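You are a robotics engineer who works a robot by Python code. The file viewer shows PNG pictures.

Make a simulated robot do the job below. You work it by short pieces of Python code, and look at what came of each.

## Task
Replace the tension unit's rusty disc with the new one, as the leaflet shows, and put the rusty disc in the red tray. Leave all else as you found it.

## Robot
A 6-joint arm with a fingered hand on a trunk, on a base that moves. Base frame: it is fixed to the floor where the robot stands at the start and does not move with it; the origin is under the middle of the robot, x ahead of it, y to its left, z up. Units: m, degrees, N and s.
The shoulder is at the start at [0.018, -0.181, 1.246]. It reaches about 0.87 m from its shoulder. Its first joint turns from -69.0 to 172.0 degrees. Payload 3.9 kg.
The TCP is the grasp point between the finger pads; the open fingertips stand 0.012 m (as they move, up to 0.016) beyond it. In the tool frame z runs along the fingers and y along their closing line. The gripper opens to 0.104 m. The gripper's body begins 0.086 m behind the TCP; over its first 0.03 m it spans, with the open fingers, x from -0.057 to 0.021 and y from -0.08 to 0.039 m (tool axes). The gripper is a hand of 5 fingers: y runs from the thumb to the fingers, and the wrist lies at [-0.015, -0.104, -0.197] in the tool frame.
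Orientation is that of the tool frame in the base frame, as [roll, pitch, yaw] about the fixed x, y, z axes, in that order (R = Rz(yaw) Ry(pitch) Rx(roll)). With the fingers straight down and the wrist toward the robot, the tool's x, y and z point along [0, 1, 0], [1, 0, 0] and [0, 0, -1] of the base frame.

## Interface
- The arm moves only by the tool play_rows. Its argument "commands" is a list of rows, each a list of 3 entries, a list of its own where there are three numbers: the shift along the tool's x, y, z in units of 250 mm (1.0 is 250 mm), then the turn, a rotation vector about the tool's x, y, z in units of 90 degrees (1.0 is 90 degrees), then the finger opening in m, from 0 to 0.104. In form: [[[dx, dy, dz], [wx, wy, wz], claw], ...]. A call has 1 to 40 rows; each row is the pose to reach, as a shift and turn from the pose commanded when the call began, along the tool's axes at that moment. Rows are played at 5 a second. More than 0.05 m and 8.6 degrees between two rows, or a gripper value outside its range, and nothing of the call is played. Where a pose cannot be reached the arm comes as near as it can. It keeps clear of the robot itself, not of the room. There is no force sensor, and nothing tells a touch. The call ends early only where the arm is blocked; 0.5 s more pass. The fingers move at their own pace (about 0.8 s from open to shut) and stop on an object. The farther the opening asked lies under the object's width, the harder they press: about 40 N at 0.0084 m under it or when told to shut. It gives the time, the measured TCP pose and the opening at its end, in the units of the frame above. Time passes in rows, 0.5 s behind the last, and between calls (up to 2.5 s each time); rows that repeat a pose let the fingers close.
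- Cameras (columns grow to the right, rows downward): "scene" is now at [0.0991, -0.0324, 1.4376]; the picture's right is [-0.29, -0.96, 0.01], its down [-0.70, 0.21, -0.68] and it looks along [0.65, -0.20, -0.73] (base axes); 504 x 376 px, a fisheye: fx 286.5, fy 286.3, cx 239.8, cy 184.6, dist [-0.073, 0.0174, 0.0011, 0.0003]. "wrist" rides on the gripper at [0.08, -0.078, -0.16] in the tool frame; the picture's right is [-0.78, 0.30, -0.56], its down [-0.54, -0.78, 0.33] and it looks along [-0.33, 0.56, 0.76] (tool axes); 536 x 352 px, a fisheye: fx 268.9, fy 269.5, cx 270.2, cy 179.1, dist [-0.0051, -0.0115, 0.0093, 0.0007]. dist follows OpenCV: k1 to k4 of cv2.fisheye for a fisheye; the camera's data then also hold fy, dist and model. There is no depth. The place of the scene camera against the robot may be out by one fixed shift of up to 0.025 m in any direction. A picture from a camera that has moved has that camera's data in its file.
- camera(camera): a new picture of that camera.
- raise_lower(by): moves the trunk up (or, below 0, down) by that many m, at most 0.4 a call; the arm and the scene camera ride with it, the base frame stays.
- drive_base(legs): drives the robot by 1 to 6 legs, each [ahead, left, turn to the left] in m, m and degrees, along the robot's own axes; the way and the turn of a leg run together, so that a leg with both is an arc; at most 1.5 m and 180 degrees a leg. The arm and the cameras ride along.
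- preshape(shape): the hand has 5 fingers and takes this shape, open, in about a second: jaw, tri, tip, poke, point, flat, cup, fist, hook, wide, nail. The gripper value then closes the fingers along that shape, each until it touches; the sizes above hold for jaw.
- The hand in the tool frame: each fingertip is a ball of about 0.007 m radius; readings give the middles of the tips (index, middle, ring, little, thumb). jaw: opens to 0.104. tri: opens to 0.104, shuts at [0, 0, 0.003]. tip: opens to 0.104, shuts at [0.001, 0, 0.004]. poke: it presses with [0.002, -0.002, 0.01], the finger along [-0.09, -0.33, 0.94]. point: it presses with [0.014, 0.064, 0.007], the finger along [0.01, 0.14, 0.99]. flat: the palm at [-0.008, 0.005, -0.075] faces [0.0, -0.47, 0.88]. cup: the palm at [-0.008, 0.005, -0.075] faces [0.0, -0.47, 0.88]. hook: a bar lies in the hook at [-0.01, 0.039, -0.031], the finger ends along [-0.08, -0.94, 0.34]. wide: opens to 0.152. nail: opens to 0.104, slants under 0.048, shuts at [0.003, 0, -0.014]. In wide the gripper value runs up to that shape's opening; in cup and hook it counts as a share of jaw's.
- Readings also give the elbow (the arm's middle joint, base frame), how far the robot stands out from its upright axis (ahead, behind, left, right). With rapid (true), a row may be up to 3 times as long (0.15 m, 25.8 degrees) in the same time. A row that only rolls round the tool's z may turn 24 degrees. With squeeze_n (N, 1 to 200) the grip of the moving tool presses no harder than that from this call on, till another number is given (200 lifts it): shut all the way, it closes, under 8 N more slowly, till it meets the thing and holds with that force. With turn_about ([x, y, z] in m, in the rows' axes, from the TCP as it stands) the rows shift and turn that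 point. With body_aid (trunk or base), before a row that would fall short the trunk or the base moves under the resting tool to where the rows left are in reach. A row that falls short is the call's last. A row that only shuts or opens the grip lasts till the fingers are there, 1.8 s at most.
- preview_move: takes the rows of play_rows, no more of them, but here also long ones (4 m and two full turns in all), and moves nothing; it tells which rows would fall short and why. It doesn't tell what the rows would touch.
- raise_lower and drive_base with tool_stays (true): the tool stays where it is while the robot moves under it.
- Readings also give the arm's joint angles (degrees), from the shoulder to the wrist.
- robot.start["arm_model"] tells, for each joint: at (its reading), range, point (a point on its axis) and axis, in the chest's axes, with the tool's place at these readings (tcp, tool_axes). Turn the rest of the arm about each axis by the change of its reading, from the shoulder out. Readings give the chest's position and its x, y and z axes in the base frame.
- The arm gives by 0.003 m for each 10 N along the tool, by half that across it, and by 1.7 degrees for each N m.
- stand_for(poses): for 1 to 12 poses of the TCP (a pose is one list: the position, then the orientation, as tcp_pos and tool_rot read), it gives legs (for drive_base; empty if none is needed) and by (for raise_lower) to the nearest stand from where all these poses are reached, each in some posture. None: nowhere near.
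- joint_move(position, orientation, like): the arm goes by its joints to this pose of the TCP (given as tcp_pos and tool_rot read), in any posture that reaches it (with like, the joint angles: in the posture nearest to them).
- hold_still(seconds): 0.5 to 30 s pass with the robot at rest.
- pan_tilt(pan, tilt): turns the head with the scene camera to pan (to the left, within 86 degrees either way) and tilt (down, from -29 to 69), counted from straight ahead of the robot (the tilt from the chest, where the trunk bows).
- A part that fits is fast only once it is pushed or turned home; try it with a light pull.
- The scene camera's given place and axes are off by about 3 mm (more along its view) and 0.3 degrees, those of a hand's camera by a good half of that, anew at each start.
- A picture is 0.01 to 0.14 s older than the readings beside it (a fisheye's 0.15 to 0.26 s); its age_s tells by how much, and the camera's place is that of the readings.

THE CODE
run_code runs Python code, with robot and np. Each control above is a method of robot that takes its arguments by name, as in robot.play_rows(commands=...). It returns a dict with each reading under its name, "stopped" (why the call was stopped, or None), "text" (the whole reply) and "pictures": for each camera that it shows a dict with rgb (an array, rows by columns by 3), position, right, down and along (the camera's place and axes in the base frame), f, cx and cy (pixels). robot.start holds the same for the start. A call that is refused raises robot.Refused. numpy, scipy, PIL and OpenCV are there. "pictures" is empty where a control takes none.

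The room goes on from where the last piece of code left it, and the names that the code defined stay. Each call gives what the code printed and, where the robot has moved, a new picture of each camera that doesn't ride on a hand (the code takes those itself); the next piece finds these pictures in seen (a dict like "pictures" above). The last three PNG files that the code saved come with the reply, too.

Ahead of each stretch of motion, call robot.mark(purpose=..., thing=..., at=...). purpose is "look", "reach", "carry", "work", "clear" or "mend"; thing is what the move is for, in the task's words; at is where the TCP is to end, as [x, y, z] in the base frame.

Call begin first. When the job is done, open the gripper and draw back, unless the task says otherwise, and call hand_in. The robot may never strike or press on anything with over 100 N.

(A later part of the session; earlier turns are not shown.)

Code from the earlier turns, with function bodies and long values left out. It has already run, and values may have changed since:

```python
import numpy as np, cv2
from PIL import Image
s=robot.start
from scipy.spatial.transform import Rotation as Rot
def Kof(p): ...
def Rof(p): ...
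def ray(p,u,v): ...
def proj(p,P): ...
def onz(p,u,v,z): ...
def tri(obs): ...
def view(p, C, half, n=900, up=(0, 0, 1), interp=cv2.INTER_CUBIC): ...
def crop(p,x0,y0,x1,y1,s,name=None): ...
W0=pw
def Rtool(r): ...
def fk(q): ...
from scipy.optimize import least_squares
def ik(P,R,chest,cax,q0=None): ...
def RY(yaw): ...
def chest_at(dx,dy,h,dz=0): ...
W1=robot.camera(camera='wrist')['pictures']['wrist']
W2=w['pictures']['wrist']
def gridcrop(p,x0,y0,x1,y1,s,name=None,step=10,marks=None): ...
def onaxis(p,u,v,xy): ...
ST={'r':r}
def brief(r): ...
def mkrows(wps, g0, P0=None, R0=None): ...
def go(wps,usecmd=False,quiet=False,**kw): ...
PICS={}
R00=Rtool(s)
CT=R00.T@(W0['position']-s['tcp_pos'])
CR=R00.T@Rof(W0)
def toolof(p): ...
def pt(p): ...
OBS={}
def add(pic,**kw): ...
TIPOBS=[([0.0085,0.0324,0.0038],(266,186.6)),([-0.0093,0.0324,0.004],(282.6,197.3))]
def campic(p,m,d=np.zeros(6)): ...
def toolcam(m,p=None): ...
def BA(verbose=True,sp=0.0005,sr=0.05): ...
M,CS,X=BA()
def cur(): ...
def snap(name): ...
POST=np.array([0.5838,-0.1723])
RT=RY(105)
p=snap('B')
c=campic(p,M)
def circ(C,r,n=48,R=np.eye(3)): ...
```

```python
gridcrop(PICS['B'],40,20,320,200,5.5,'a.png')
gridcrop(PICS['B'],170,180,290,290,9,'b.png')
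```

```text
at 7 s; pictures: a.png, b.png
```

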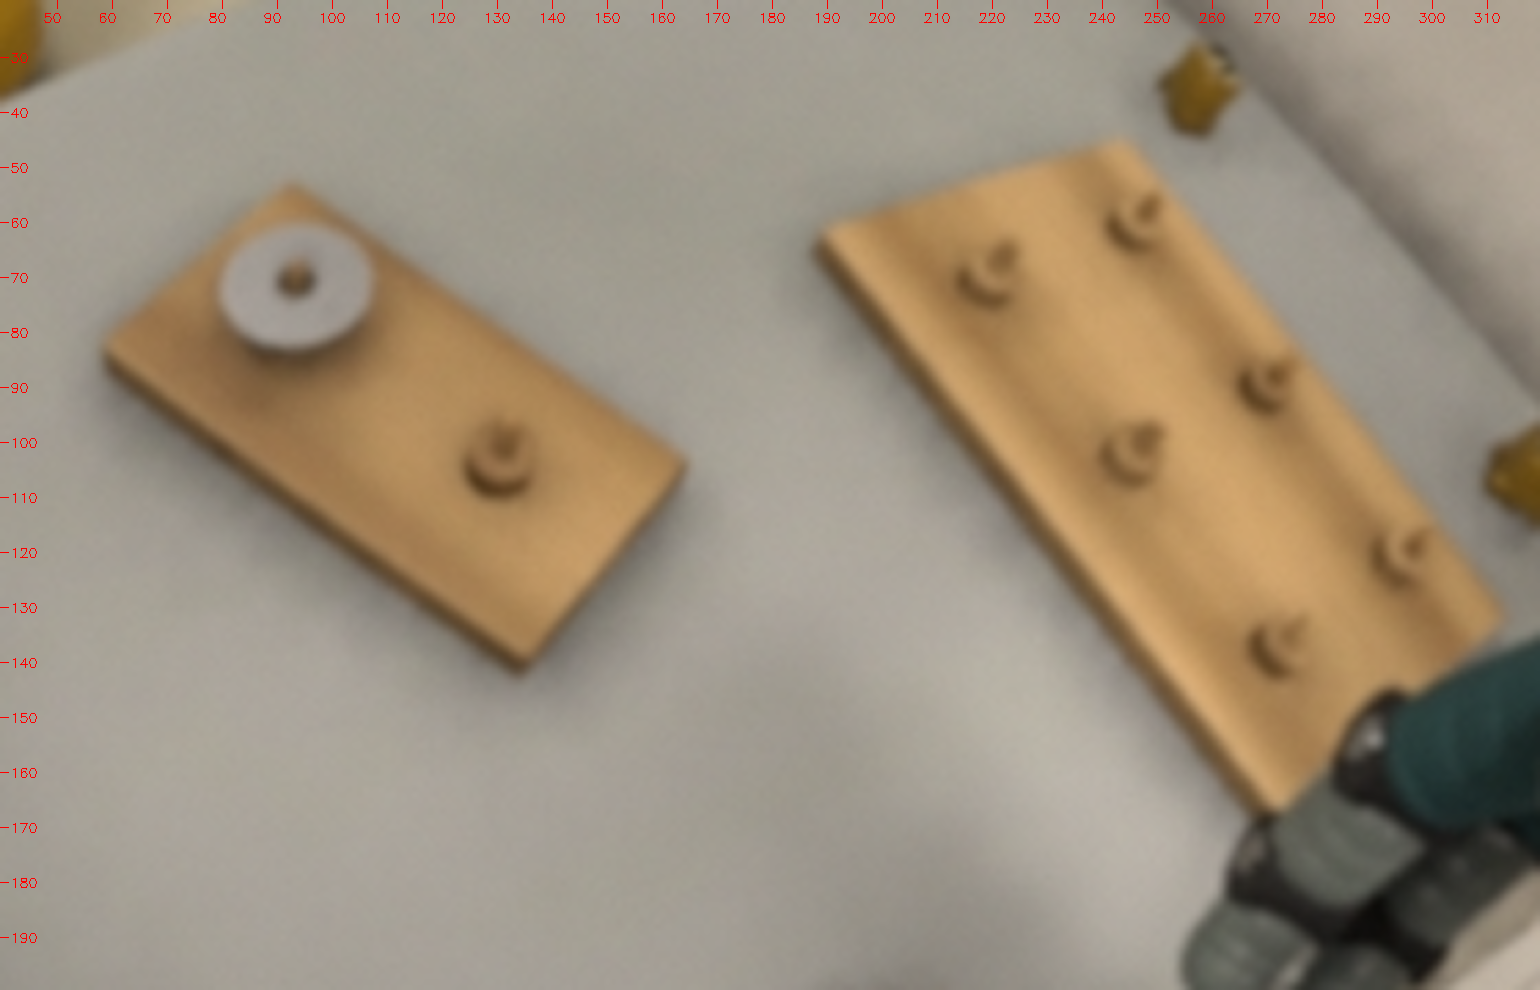

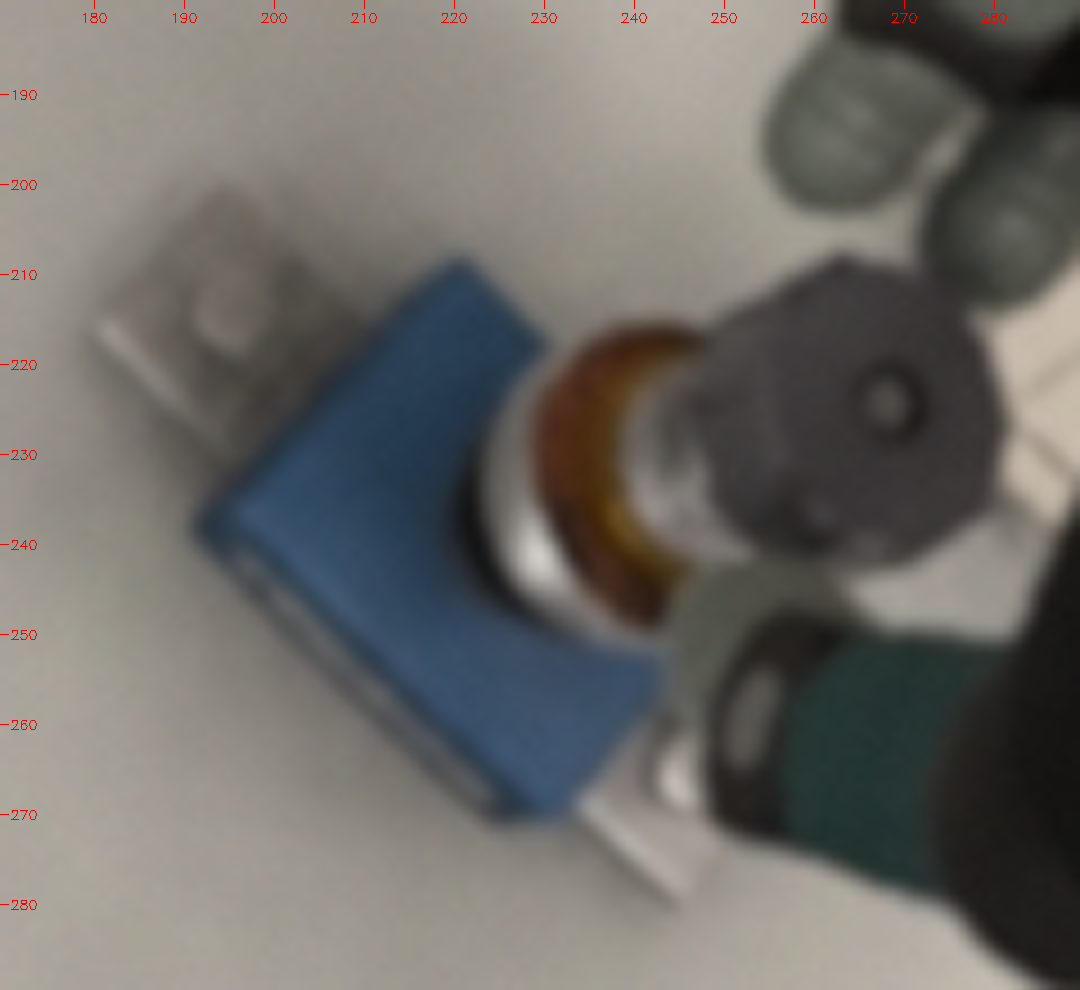

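```python
def px(x0,y0,s,**kw): return {k:(x0+v[0]/s-.5,y0+v[1]/s-.5) for k,v in kw.items()}
add('B',**px(40,20,5.5,sBL=(292,180),sFL=(99,347),sBR=(691,460),sFR=(522,663),bBL=(1126,134),bFL=(815,232),bBR=(1508,618),nd=(296,287)))
add('B',**px(170,180,9,ls=(232,310),bl=(460,254),fbr=(492,822),fbl=(190,530),knob=(888,403)))
TIPOBS+= [([0.0094,0.0258,0.0036],(262.7,194.3)),([-0.009,0.0259,0.0036],(280.5,205.3))]
M,CS,X=BA(sp=0.0007,sr=0.08)
P,R=CS['B']['tool'];print(P, 'knob in tool',(R.T@(X['knob']-P)*1e3).round(1))
```

```text
mount mm [ 0.   -0.95  0.09] deg [-0.05  0.11 -0.06] sd [0.98 1.14 1.55] cost 29.1
  A [-0.  -1.2 -0.3] [-0.05 -0.01  0.  ]
  B [-0.4  0.4  0.2] [0.02 0.02 0.02]
  W0 [-0.3 -0.3  0.2] [ 0.02 -0.06 -0.07]
  W1 [-0.4 -0.5  1.7] [ 0.07 -0.11 -0.06]
  W2 [ 0.6  0.8 -0.3] [0.01 0.01 0.02]
ls [ 0.5856 -0.1363  0.8549] [1.7 0.9 2.6] maxres 0.6
rs [ 0.5821 -0.2079  0.8552] [1.7 1.1 2.5] maxres 0.2
bl [ 0.6046 -0.1495  0.8662] [1.8 0.9 2.5] maxres 0.7
fbr [ 0.5648 -0.1944  0.8511] [1.6 1.  2.5] maxres 0.8
fbl [ 0.566  -0.149   0.8517] [1.6 0.9 2.5] maxres 0.3
knob [ 0.585  -0.1728  0.9372] [1.7 0.9 2.2] maxres 0.4
bBR [ 0.8038 -0.1787  0.8575] [4.3 1.3 3.5] maxres 0.3
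leaf [ 0.6412 -0.2044  0.8561] [2.1 1.1 2.7] maxres 0.5
sBL [0.6167 0.0752 0.861 ] [2.2 2.  3.3] maxres 0.1
sFL [0.5629 0.0612 0.8602] [1.8 1.8 3.1] maxres 0.2
sBR [ 0.6449 -0.0298  0.8591] [2.5 1.3 3.4] maxres 0.3
sFR [ 0.5915 -0.043   0.856 ] [1.9 1.1 3.2] maxres 0.4
bBL [ 0.8166 -0.0107  0.8639] [6.4 2.1 4.9] maxres 0.3
bFL [0.71   0.002  0.8624] [3.7 1.8 4. ] maxres 0.7
nd [0.5965 0.041  0.8728] [2.  1.7 3. ] maxres 0.2
[array([-0.2,  0.4]), array([0.3, 1.3]), array([-0.3, -1.2]), array([ 0.2, -0.3])]
[ 0.58237617 -0.172521    0.93486599] knob in tool [-1.   2.5 -2.4]
at 7 s; pictures: none, as the robot has not moved
```

```python
def rel(d,g=None,n=1,frame='tool',**kw):
    # small shift from the commanded pose
    P,R=ST['P'],ST['R'];d=np.array(d,float)
    return go([(P+(R@d if frame=='tool' else d),None,g,np.linalg.norm(d)/n+1e-9)],usecmd=True,**kw)
def partc(r,rb=0.007):
    t=np.array(r['fingertips'])[[0,1,4]]
    A=2*(t[1:,:2]-t[0,:2]);b=(t[1:,:2]**2).sum(1)-(t[0,:2]**2).sum();c=np.linalg.solve(A,b)
    print(' circle through tips: centre',(c*1e3).round(1),'part dia',round((np.linalg.norm(t[0,:2]-c)-rb)*2e3,1),'z',(t[:,2]*1e3).round(1));return c
robot.mark(purpose='reach',thing='knob of the tension unit',at=[0.5845,-0.1728,0.935])
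d=np.array([-0.0008,0.0015,0]);P1=ST['P']+ST['R']@d
r=go([(P1,None,0.028,0.01),(P1,None,0.0,0.01)],usecmd=True,squeeze_n=20);partc(r)
p=snap('C');gridcrop(p,200,170,320,290,9,'a.png')
```

```text
t 8.6 tcp [0.5821, -0.1734, 0.9355] rot [180.0, 0.2, 104.9] w 0.0197 stopped None 
 tips [[0.0087, 0.016, 0.0037], [-0.009, 0.0159, 0.0017], [-0.0251, -0.0066, -0.0561], [-0.0361, -0.0082, -0.0631], [-0.001, -0.0176, 0.0033]] 
 q [10.7, 25.1, 0.0, 113.6, 25.0, -84.1, 5.4] chest [0.031, 0.0529, 1.2877]
 err mm [-2.8 -0.6  0. ] rows 2
 circle through tips: centre [-0.1  0.3] part dia 21.9 z [3.7 1.7 3.3]
tool from pic [ 0.5829 -0.1726  0.9337] [1.7985e+02 1.7000e-01 1.0498e+02] age 0.186
at 9 s; pictures: scene, a.png
```

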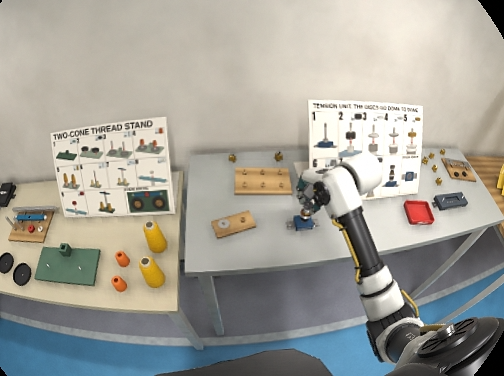

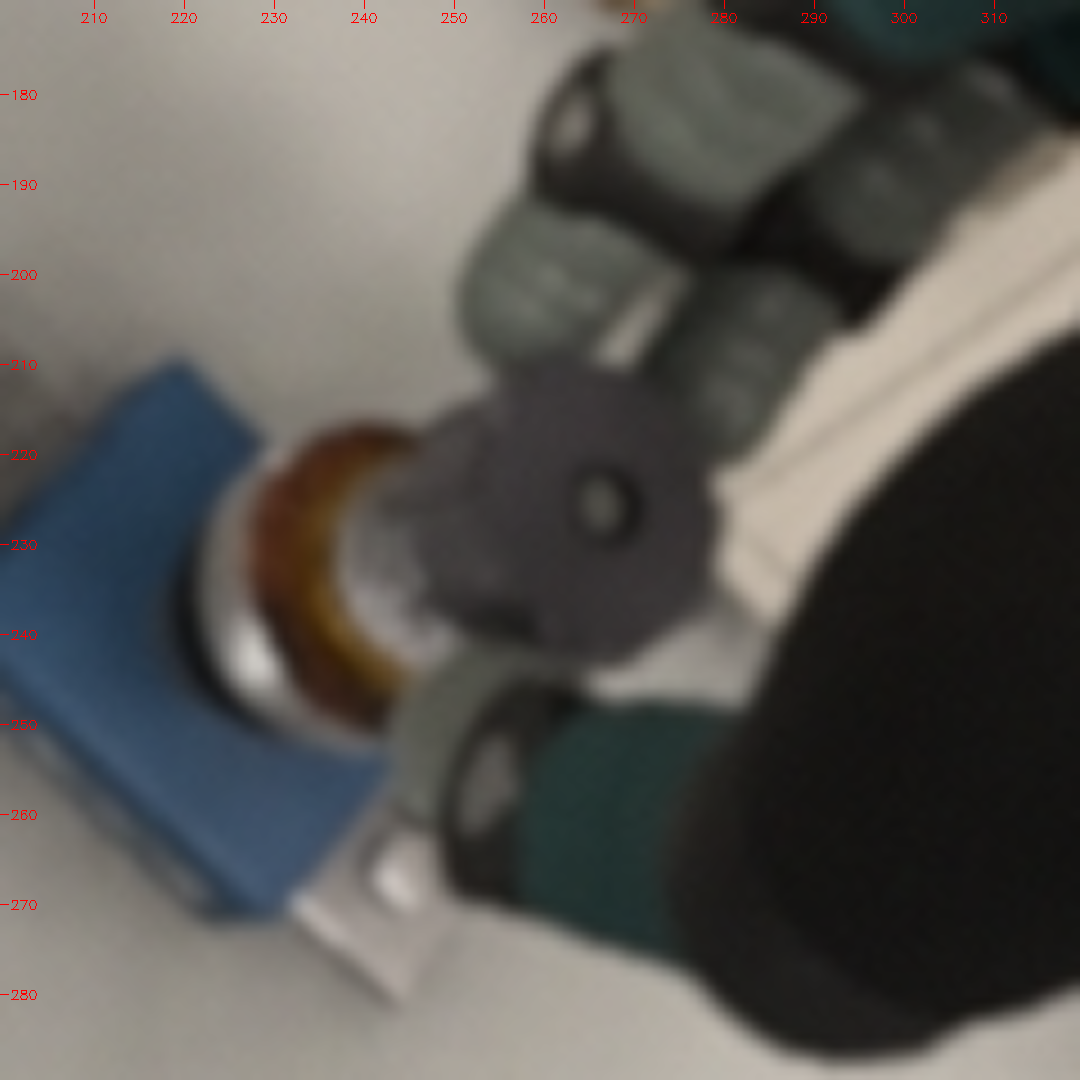

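```python
robot.mark(purpose='work',thing='knob of the tension unit',at=[0.584,-0.173,0.942])
r=rel([0,0,0.007],n=3,frame='base');partc(r)
p=snap('D');gridcrop(p,200,170,320,290,9,'a.png')
```

```text
t 9.5 tcp [0.5818, -0.1742, 0.9363] rot [-179.9, 0.1, 104.9] w 0.0171 stopped None 
 tips [[0.0099, 0.0157, 0.0043], [-0.0082, 0.0155, 0.0028], [-0.0238, -0.007, -0.0645], [-0.0356, -0.0077, -0.0684], [0.0004, -0.0171, 0.0032]] 
 q [10.7, 25.3, 0.0, 114.1, 25.2, -84.7, 5.8] chest [0.0327, 0.0505, 1.287]
 err mm [-3.1 -1.4 -6.2] rows 3
 circle through tips: centre [1.  0.5] part dia 21.2 z [4.3 2.8 3.2]
tool from pic [ 0.5818 -0.1744  0.9369] [-1.7991e+02  1.7000e-01  1.0479e+02] age 0.171
at 9 s; pictures: scene, a.png
```

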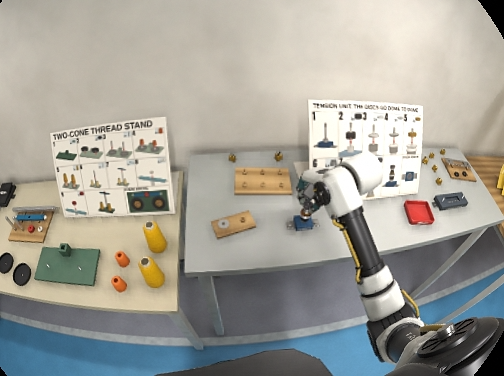

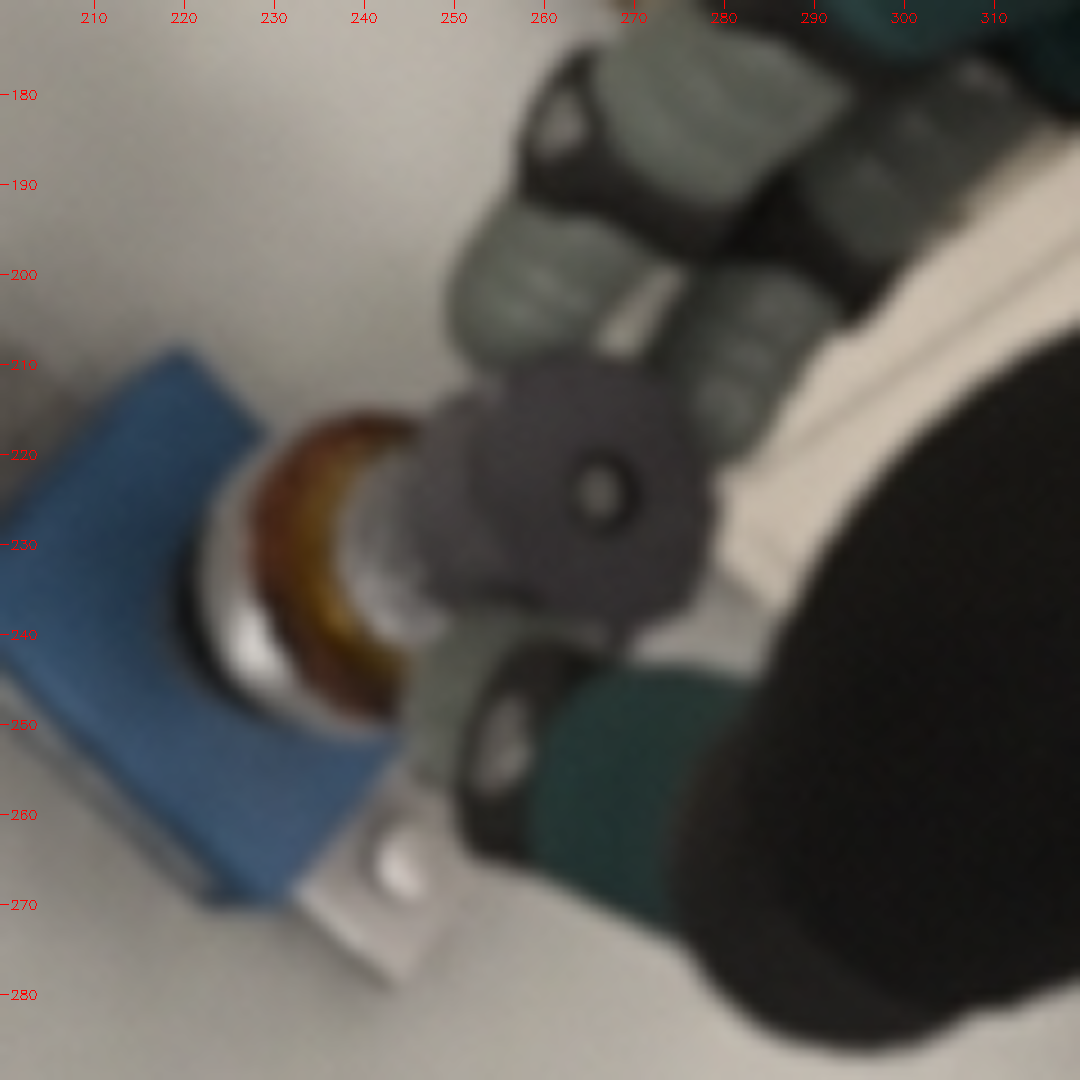

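```python
a=crop(PICS['A'],395,125,460,190,10);b=crop(W1,320,90,385,155,10);c=crop(W0,335,80,400,145,10);d=crop(W2,385,85,450,150,10)
Image.fromarray(np.vstack([np.hstack([a,b]),np.hstack([c,d])])).save('a.png')
crop(PICS['B'],380,60,536,260,6,'b.png');crop(W1,230,0,500,200,5,'c.png')
```

```text
at 9 s; pictures: a.png, b.png, c.png
```

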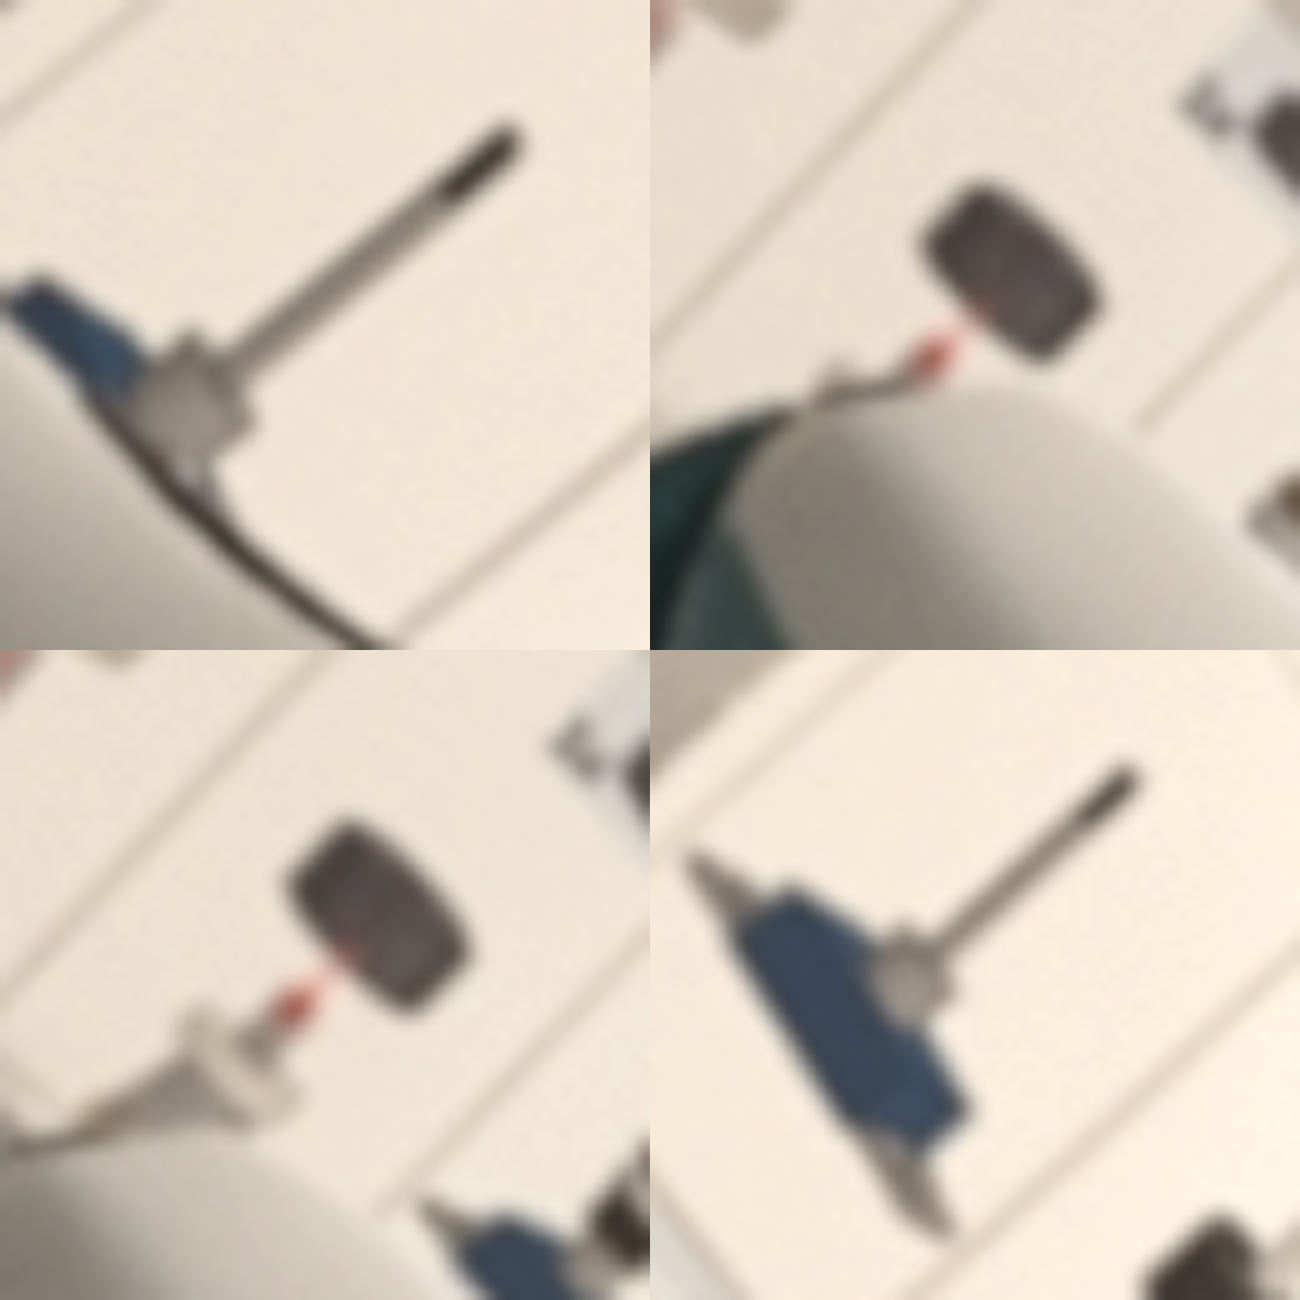

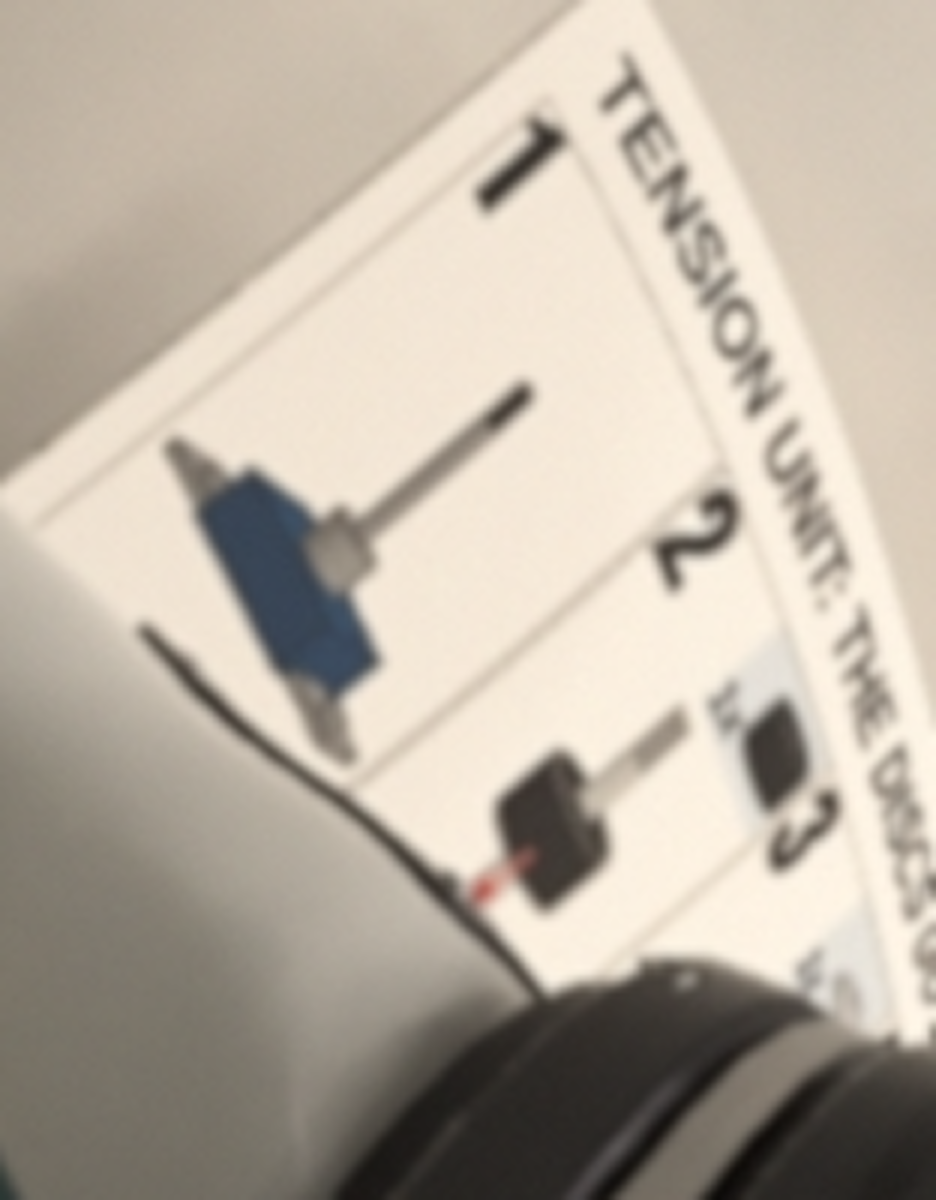

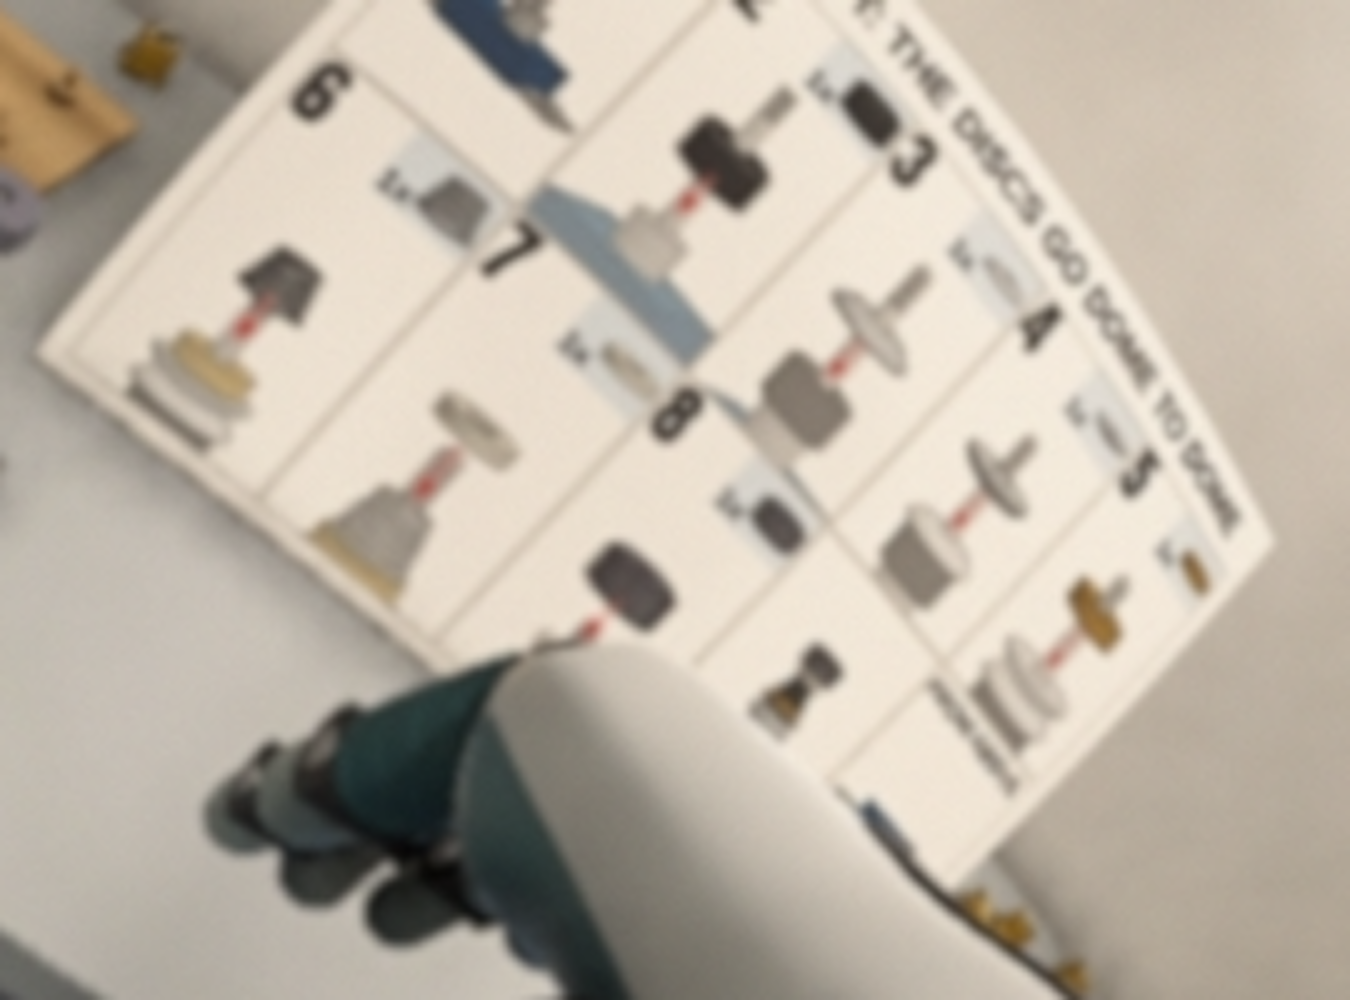

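```python
def enh(im,lo,hi): return np.clip((im.astype(float)-lo)/(hi-lo)*255,0,255).astype(np.uint8)
Image.fromarray(np.hstack([enh(crop(PICS[k],238,198,292,252,9),20,130) for k in 'BCD'])).save('a.png')
Image.fromarray(np.hstack([enh(crop(PICS['A'],220,212,270,262,10),30,150),enh(crop(W0,218,0,268,50,10),30,190),enh(crop(W1,200,25,250,75,10),30,190)])).save('b.png')
```

```text
at 9 s; pictures: a.png, b.png
```

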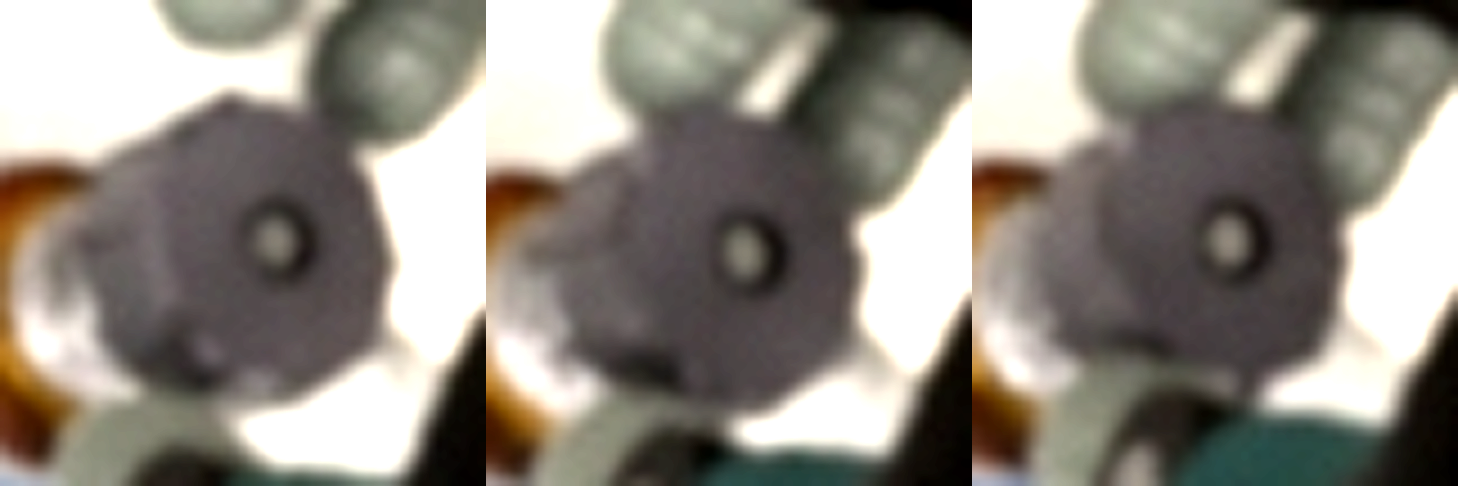

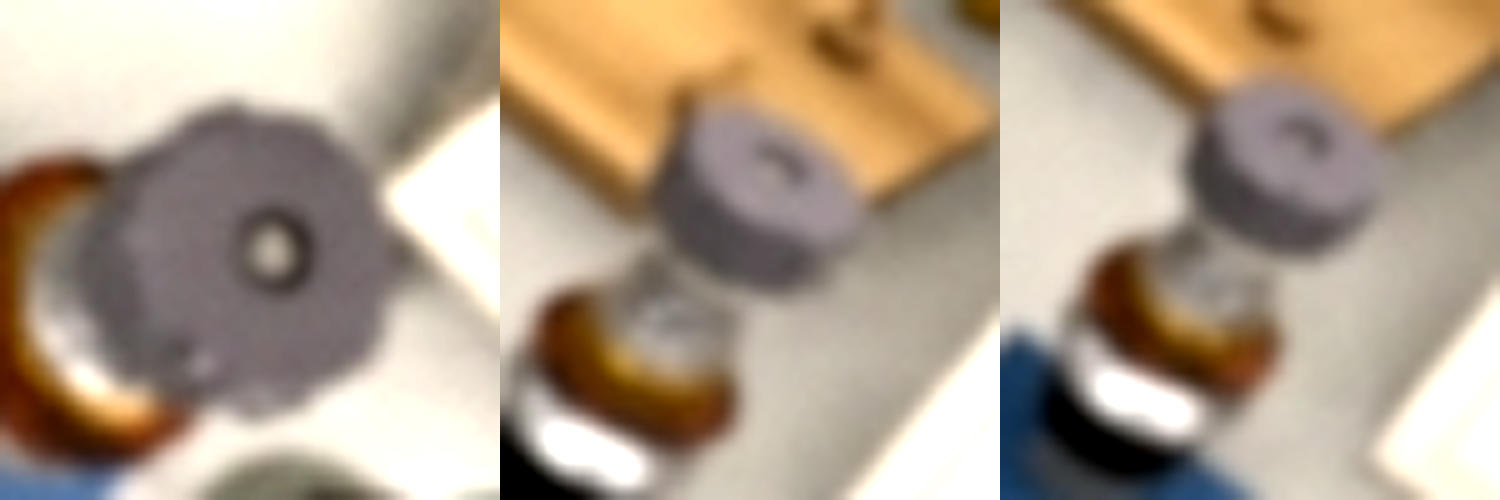

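```python
def RZ(a): return Rot.from_euler('z',a,degrees=True).as_matrix()
robot.mark(purpose='work',thing='knob of the tension unit',at=[0.584,-0.173,0.941])
r=go([(ST['P']+[-0.0008,-0.0004,-0.001],RZ(40)@ST['R'],None,0.01)],usecmd=True);partc(r)
p=snap('E');gridcrop(p,200,170,320,290,9,'a.png');crop(p,0,0,536,352,2.5,'b.png')
```

```text
t 11.1 tcp [0.5831, -0.1743, 0.938] rot [-179.8, 0.4, 145.0] w 0.0162 stopped None 
 tips [[0.0102, 0.0145, 0.0032], [-0.0087, 0.0156, 0.0033], [-0.0243, -0.0036, -0.066], [-0.0367, -0.0041, -0.0711], [0.0013, -0.0168, 0.0029]] 
 q [16.6, 35.9, 0.0, 105.1, 59.2, -86.4, -30.9] chest [0.0321, 0.0513, 1.2868]
 err mm [-1.  -1.1 -3.5] rows 6
 circle through tips: centre [-0.1  0.5] part dia 20.7 z [3.2 3.3 2.9]
tool from pic [ 0.5831 -0.1747  0.9385] [-179.87    0.44  144.86] age 0.191
at 11 s; pictures: scene, a.png, b.png
```

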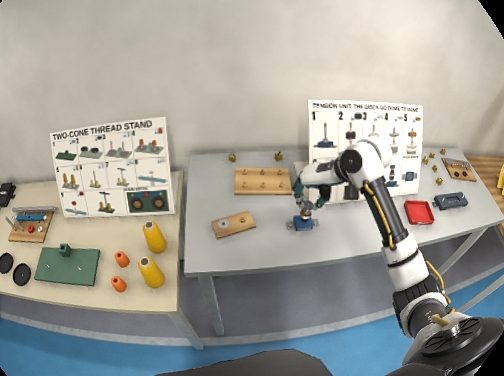

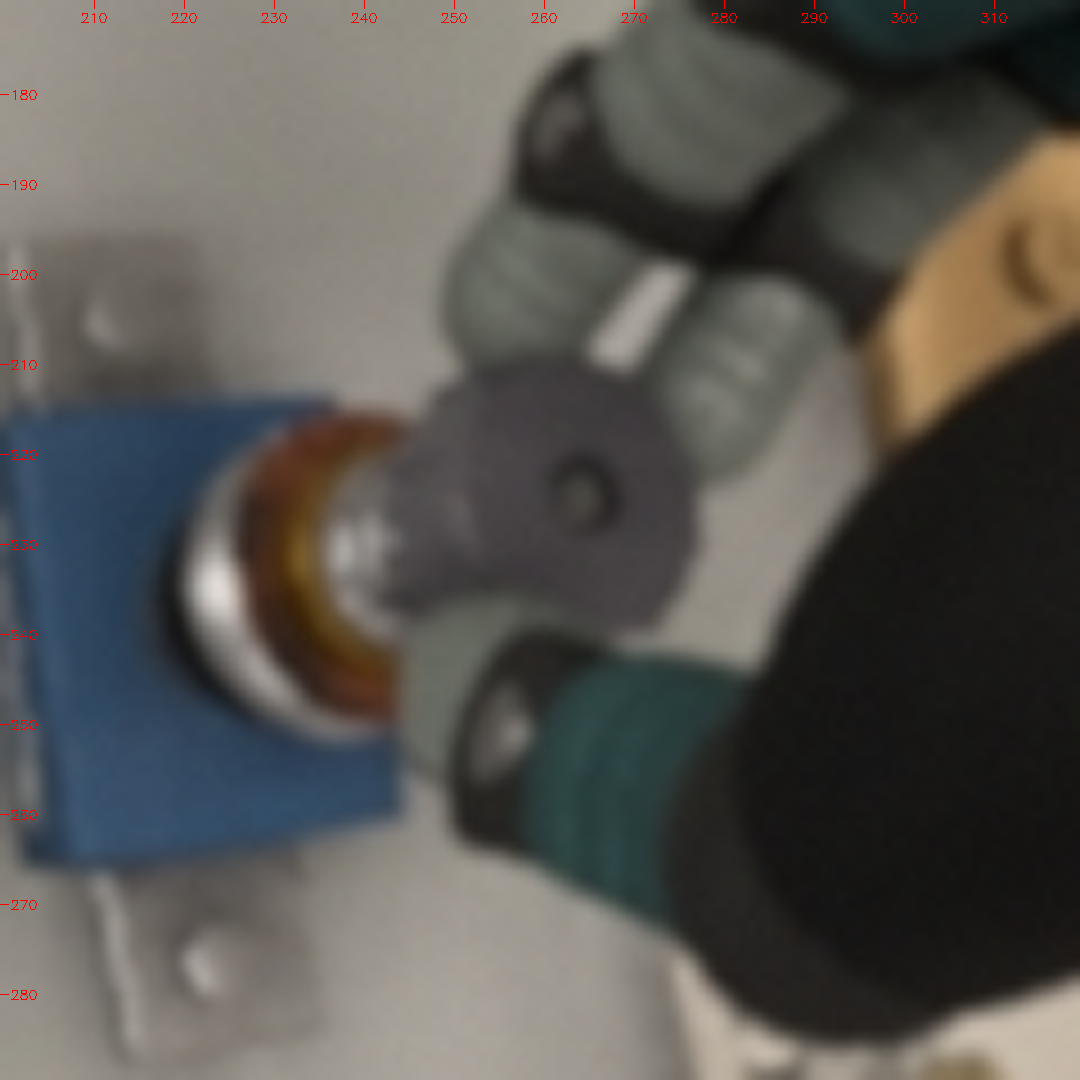

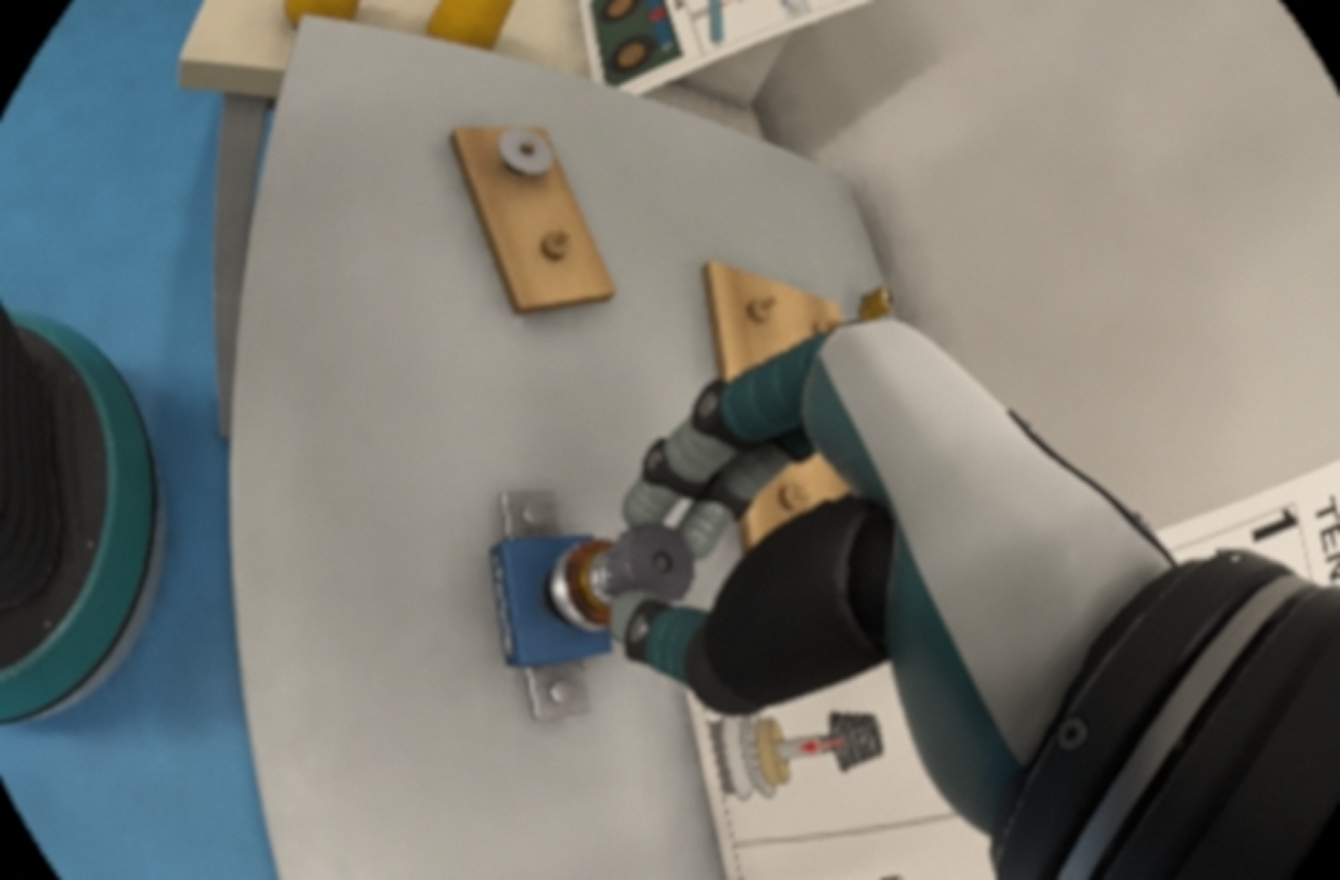

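```python
def topview(p,C,half,n=500):
    g=np.linspace(-half,half,n);U,V=np.meshgrid(g,g)
    P=np.stack([C[0]-V,C[1]-U,np.full_like(U,C[2])],-1)  # up=+x, right=-y
    uv=proj(p,P).astype(np.float32);return cv2.remap(p['rgb'],uv[...,0],uv[...,1],cv2.INTER_LANCZOS4)
def sharpen(p,a=1.5,sg=1.2):
    q=dict(p);f=p['rgb'].astype(np.float32);q['rgb']=np.clip(f+a*(f-cv2.GaussianBlur(f,(0,0),sg)),0,255).astype(np.uint8);return q
def avgpic(n=8):
    ps=[robot.camera(camera='wrist')['pictures']['wrist'] for _ in range(n)]
    q=dict(ps[-1]);q['rgb']=np.mean([x['rgb'] for x in ps],0).round().astype(np.uint8);print(np.ptp([x['position'] for x in ps],axis=0));return q
E2=avgpic(6)
hc=dict(A=(247.1,236.7),B=(268.2,224.3),C=(266.5,225.8),D=(266.2,224.3),E=(264.3,224.4))
ims=[]
for k in 'ABCDE':
    c=campic(PICS[k] if k!='E' else E2,M);C=onz(c,*hc[k],0.9372);print(k,C.round(4))
    ims.append(enh(topview(sharpen(c),C,0.018),20,150))
ims.append(ims[-1]*0)
Image.fromarray(np.vstack([np.hstack(ims[:3]),np.hstack(ims[3:])])).save('a.png')
```

```text
[0. 0. 0.]
A [ 0.5855 -0.1719  0.9372]
B [ 0.5853 -0.1734  0.9372]
C [ 0.5829 -0.1723  0.9372]
D [ 0.5845 -0.1744  0.9372]
E [ 0.5846 -0.1726  0.9372]
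at 11 s; pictures: a.png
```

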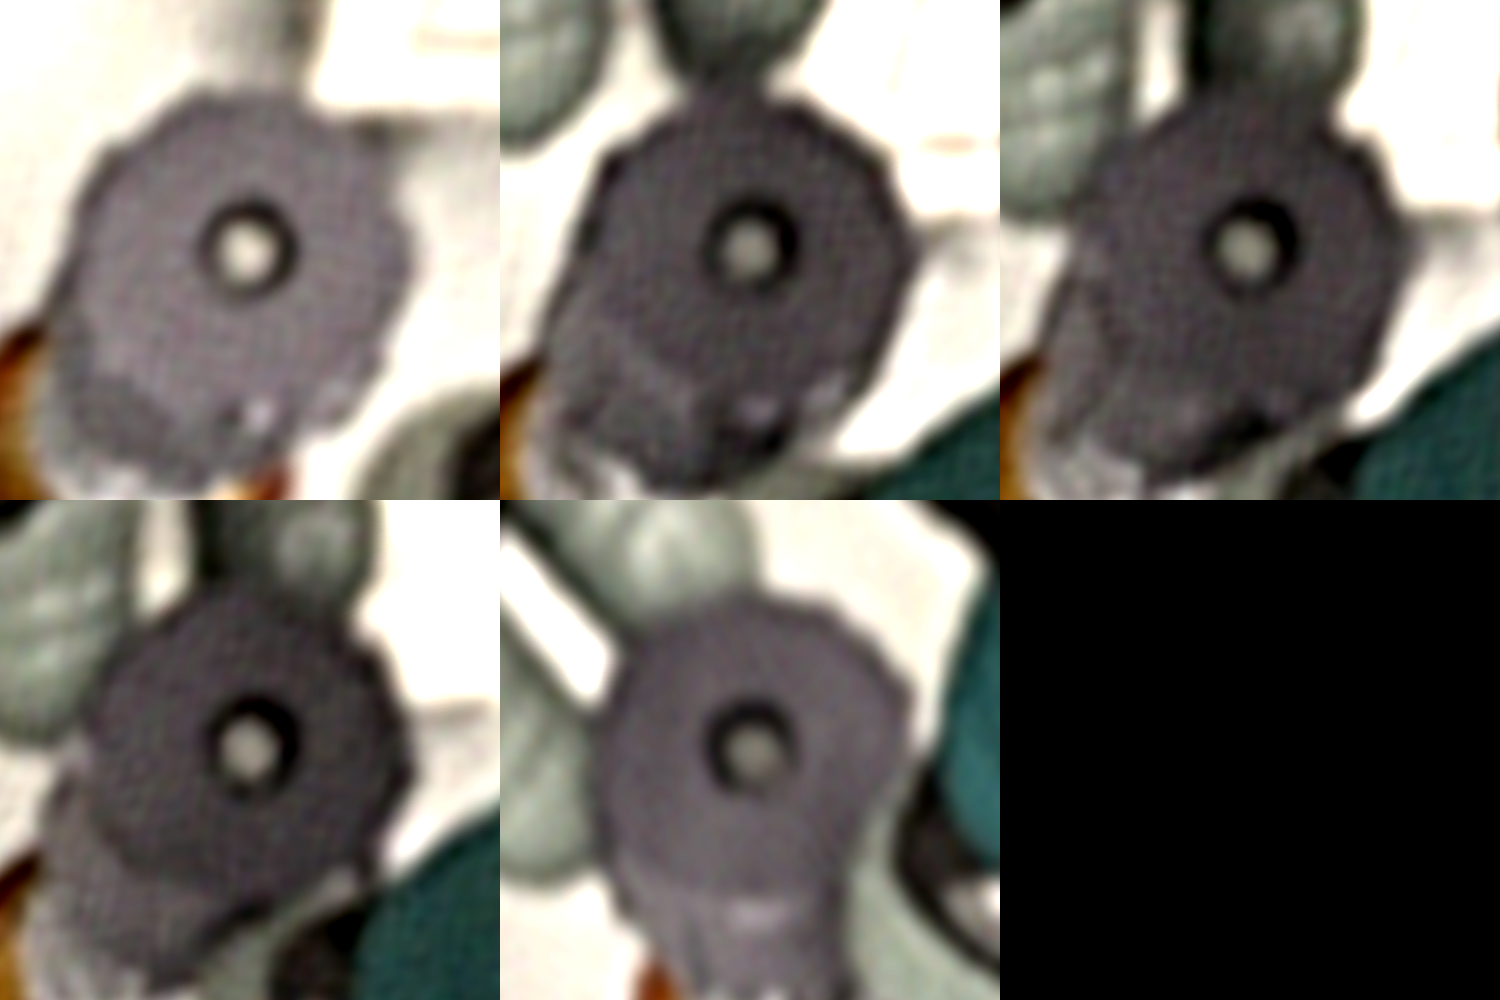

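```python
robot.mark(purpose='mend',thing='knob of the tension unit',at=[0.583,-0.1735,0.933])
Pc=np.array([0.5835,-0.1728,0.9340])
r=go([(ST['P']+[0,0,-0.004],None,0.0,0.01),(ST['P']+[0,0,-0.004],None,0.032,0.01),(Pc,RT,0.032,0.01),(Pc,RT,0.0,0.01),(Pc,RT,0.0,0.01)],usecmd=True,squeeze_n=40);partc(r)
p=snap('F');gridcrop(p,200,170,320,290,9,'a.png')
```

```text
t 15.7 tcp [0.5794, -0.1748, 0.9346] rot [179.8, 0.2, 105.0] w 0.0141 stopped None 
 tips [[0.0117, 0.0161, 0.0026], [-0.0065, 0.0163, 0.0034], [-0.0249, -0.0069, -0.0618], [-0.0362, -0.007, -0.0678], [0.0026, -0.0126, 0.0034]] 
 q [10.0, 25.3, 0.0, 114.1, 25.0, -83.7, 5.7] chest [0.0304, 0.0522, 1.2863]
 err mm [-4.1 -2.   0.6] rows 10
 circle through tips: centre [2.5 3.2] part dia 17.7 z [2.6 3.4 3.4]
tool from pic [ 0.5801 -0.175   0.9342] [179.63   0.3  104.86] age 0.184
at 16 s; pictures: scene, a.png
```

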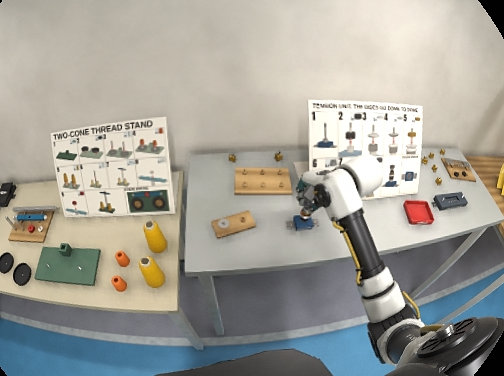

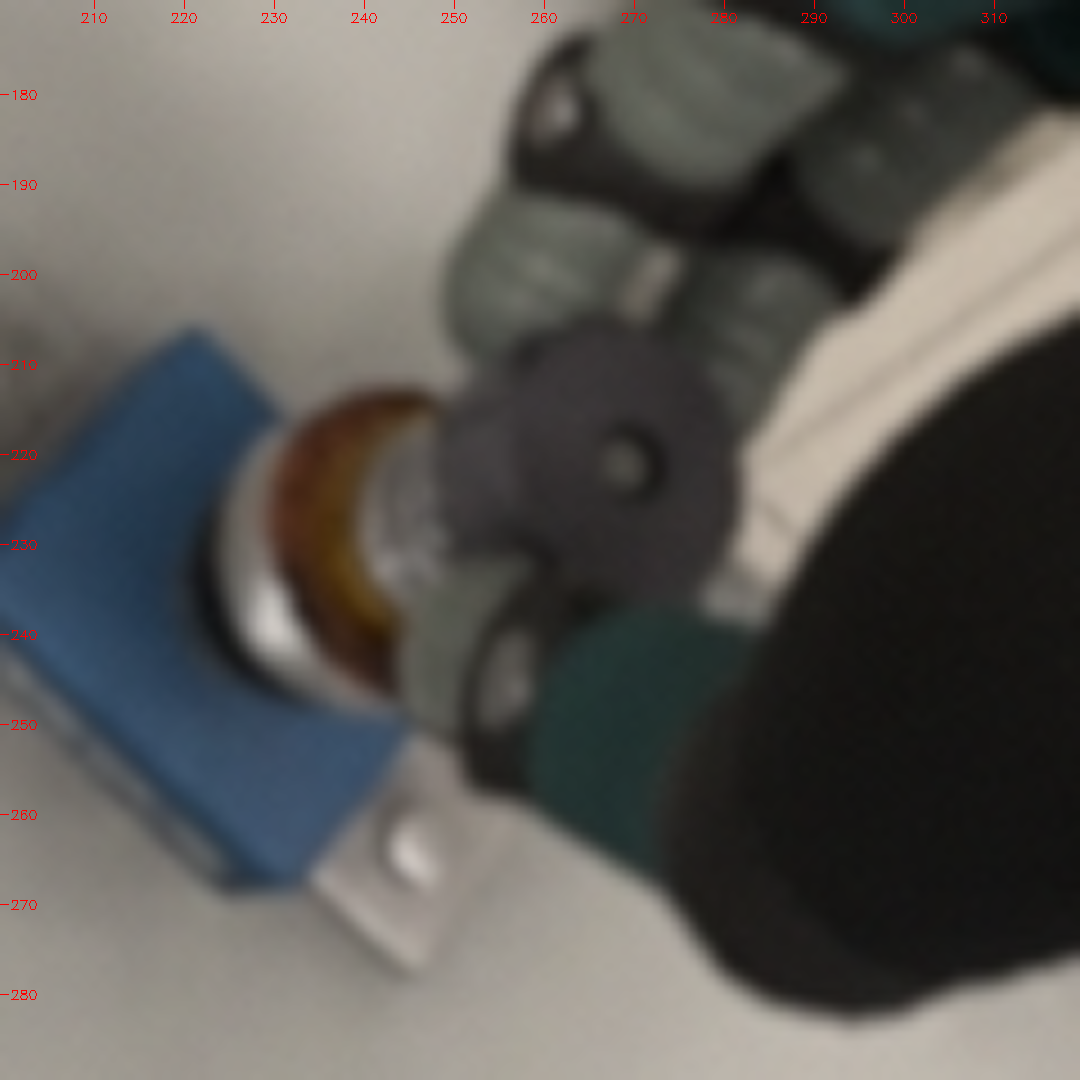

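```python
robot.mark(purpose='work',thing='knob of the tension unit',at=[0.583,-0.1735,0.946])
r=rel([0,0,0.012],n=4,frame='base');partc(r)
p=snap('G');gridcrop(p,200,170,320,290,9,'a.png')
```

```text
t 17.0 tcp [0.5806, -0.1749, 0.9373] rot [-179.9, 0.1, 105.0] w 0.0129 stopped None 
 tips [[0.0075, 0.0166, 0.0049], [-0.0134, 0.0148, 0.002], [-0.0247, -0.0045, -0.0653], [-0.0367, -0.006, -0.071], [0.0042, -0.0128, 0.0033]] 
 q [10.3, 25.5, 0.0, 114.9, 25.3, -84.8, 6.0] chest [0.032, 0.0516, 1.2863]
 err mm [-2.9 -2.1 -8.7] rows 4
 circle through tips: centre [-1.8  2.8] part dia 19.4 z [4.9 2.  3.3]
tool from pic [ 0.5804 -0.1729  0.9376] [1.7995e+02 1.6000e-01 1.0502e+02] age 0.17
at 17 s; pictures: scene, a.png
```

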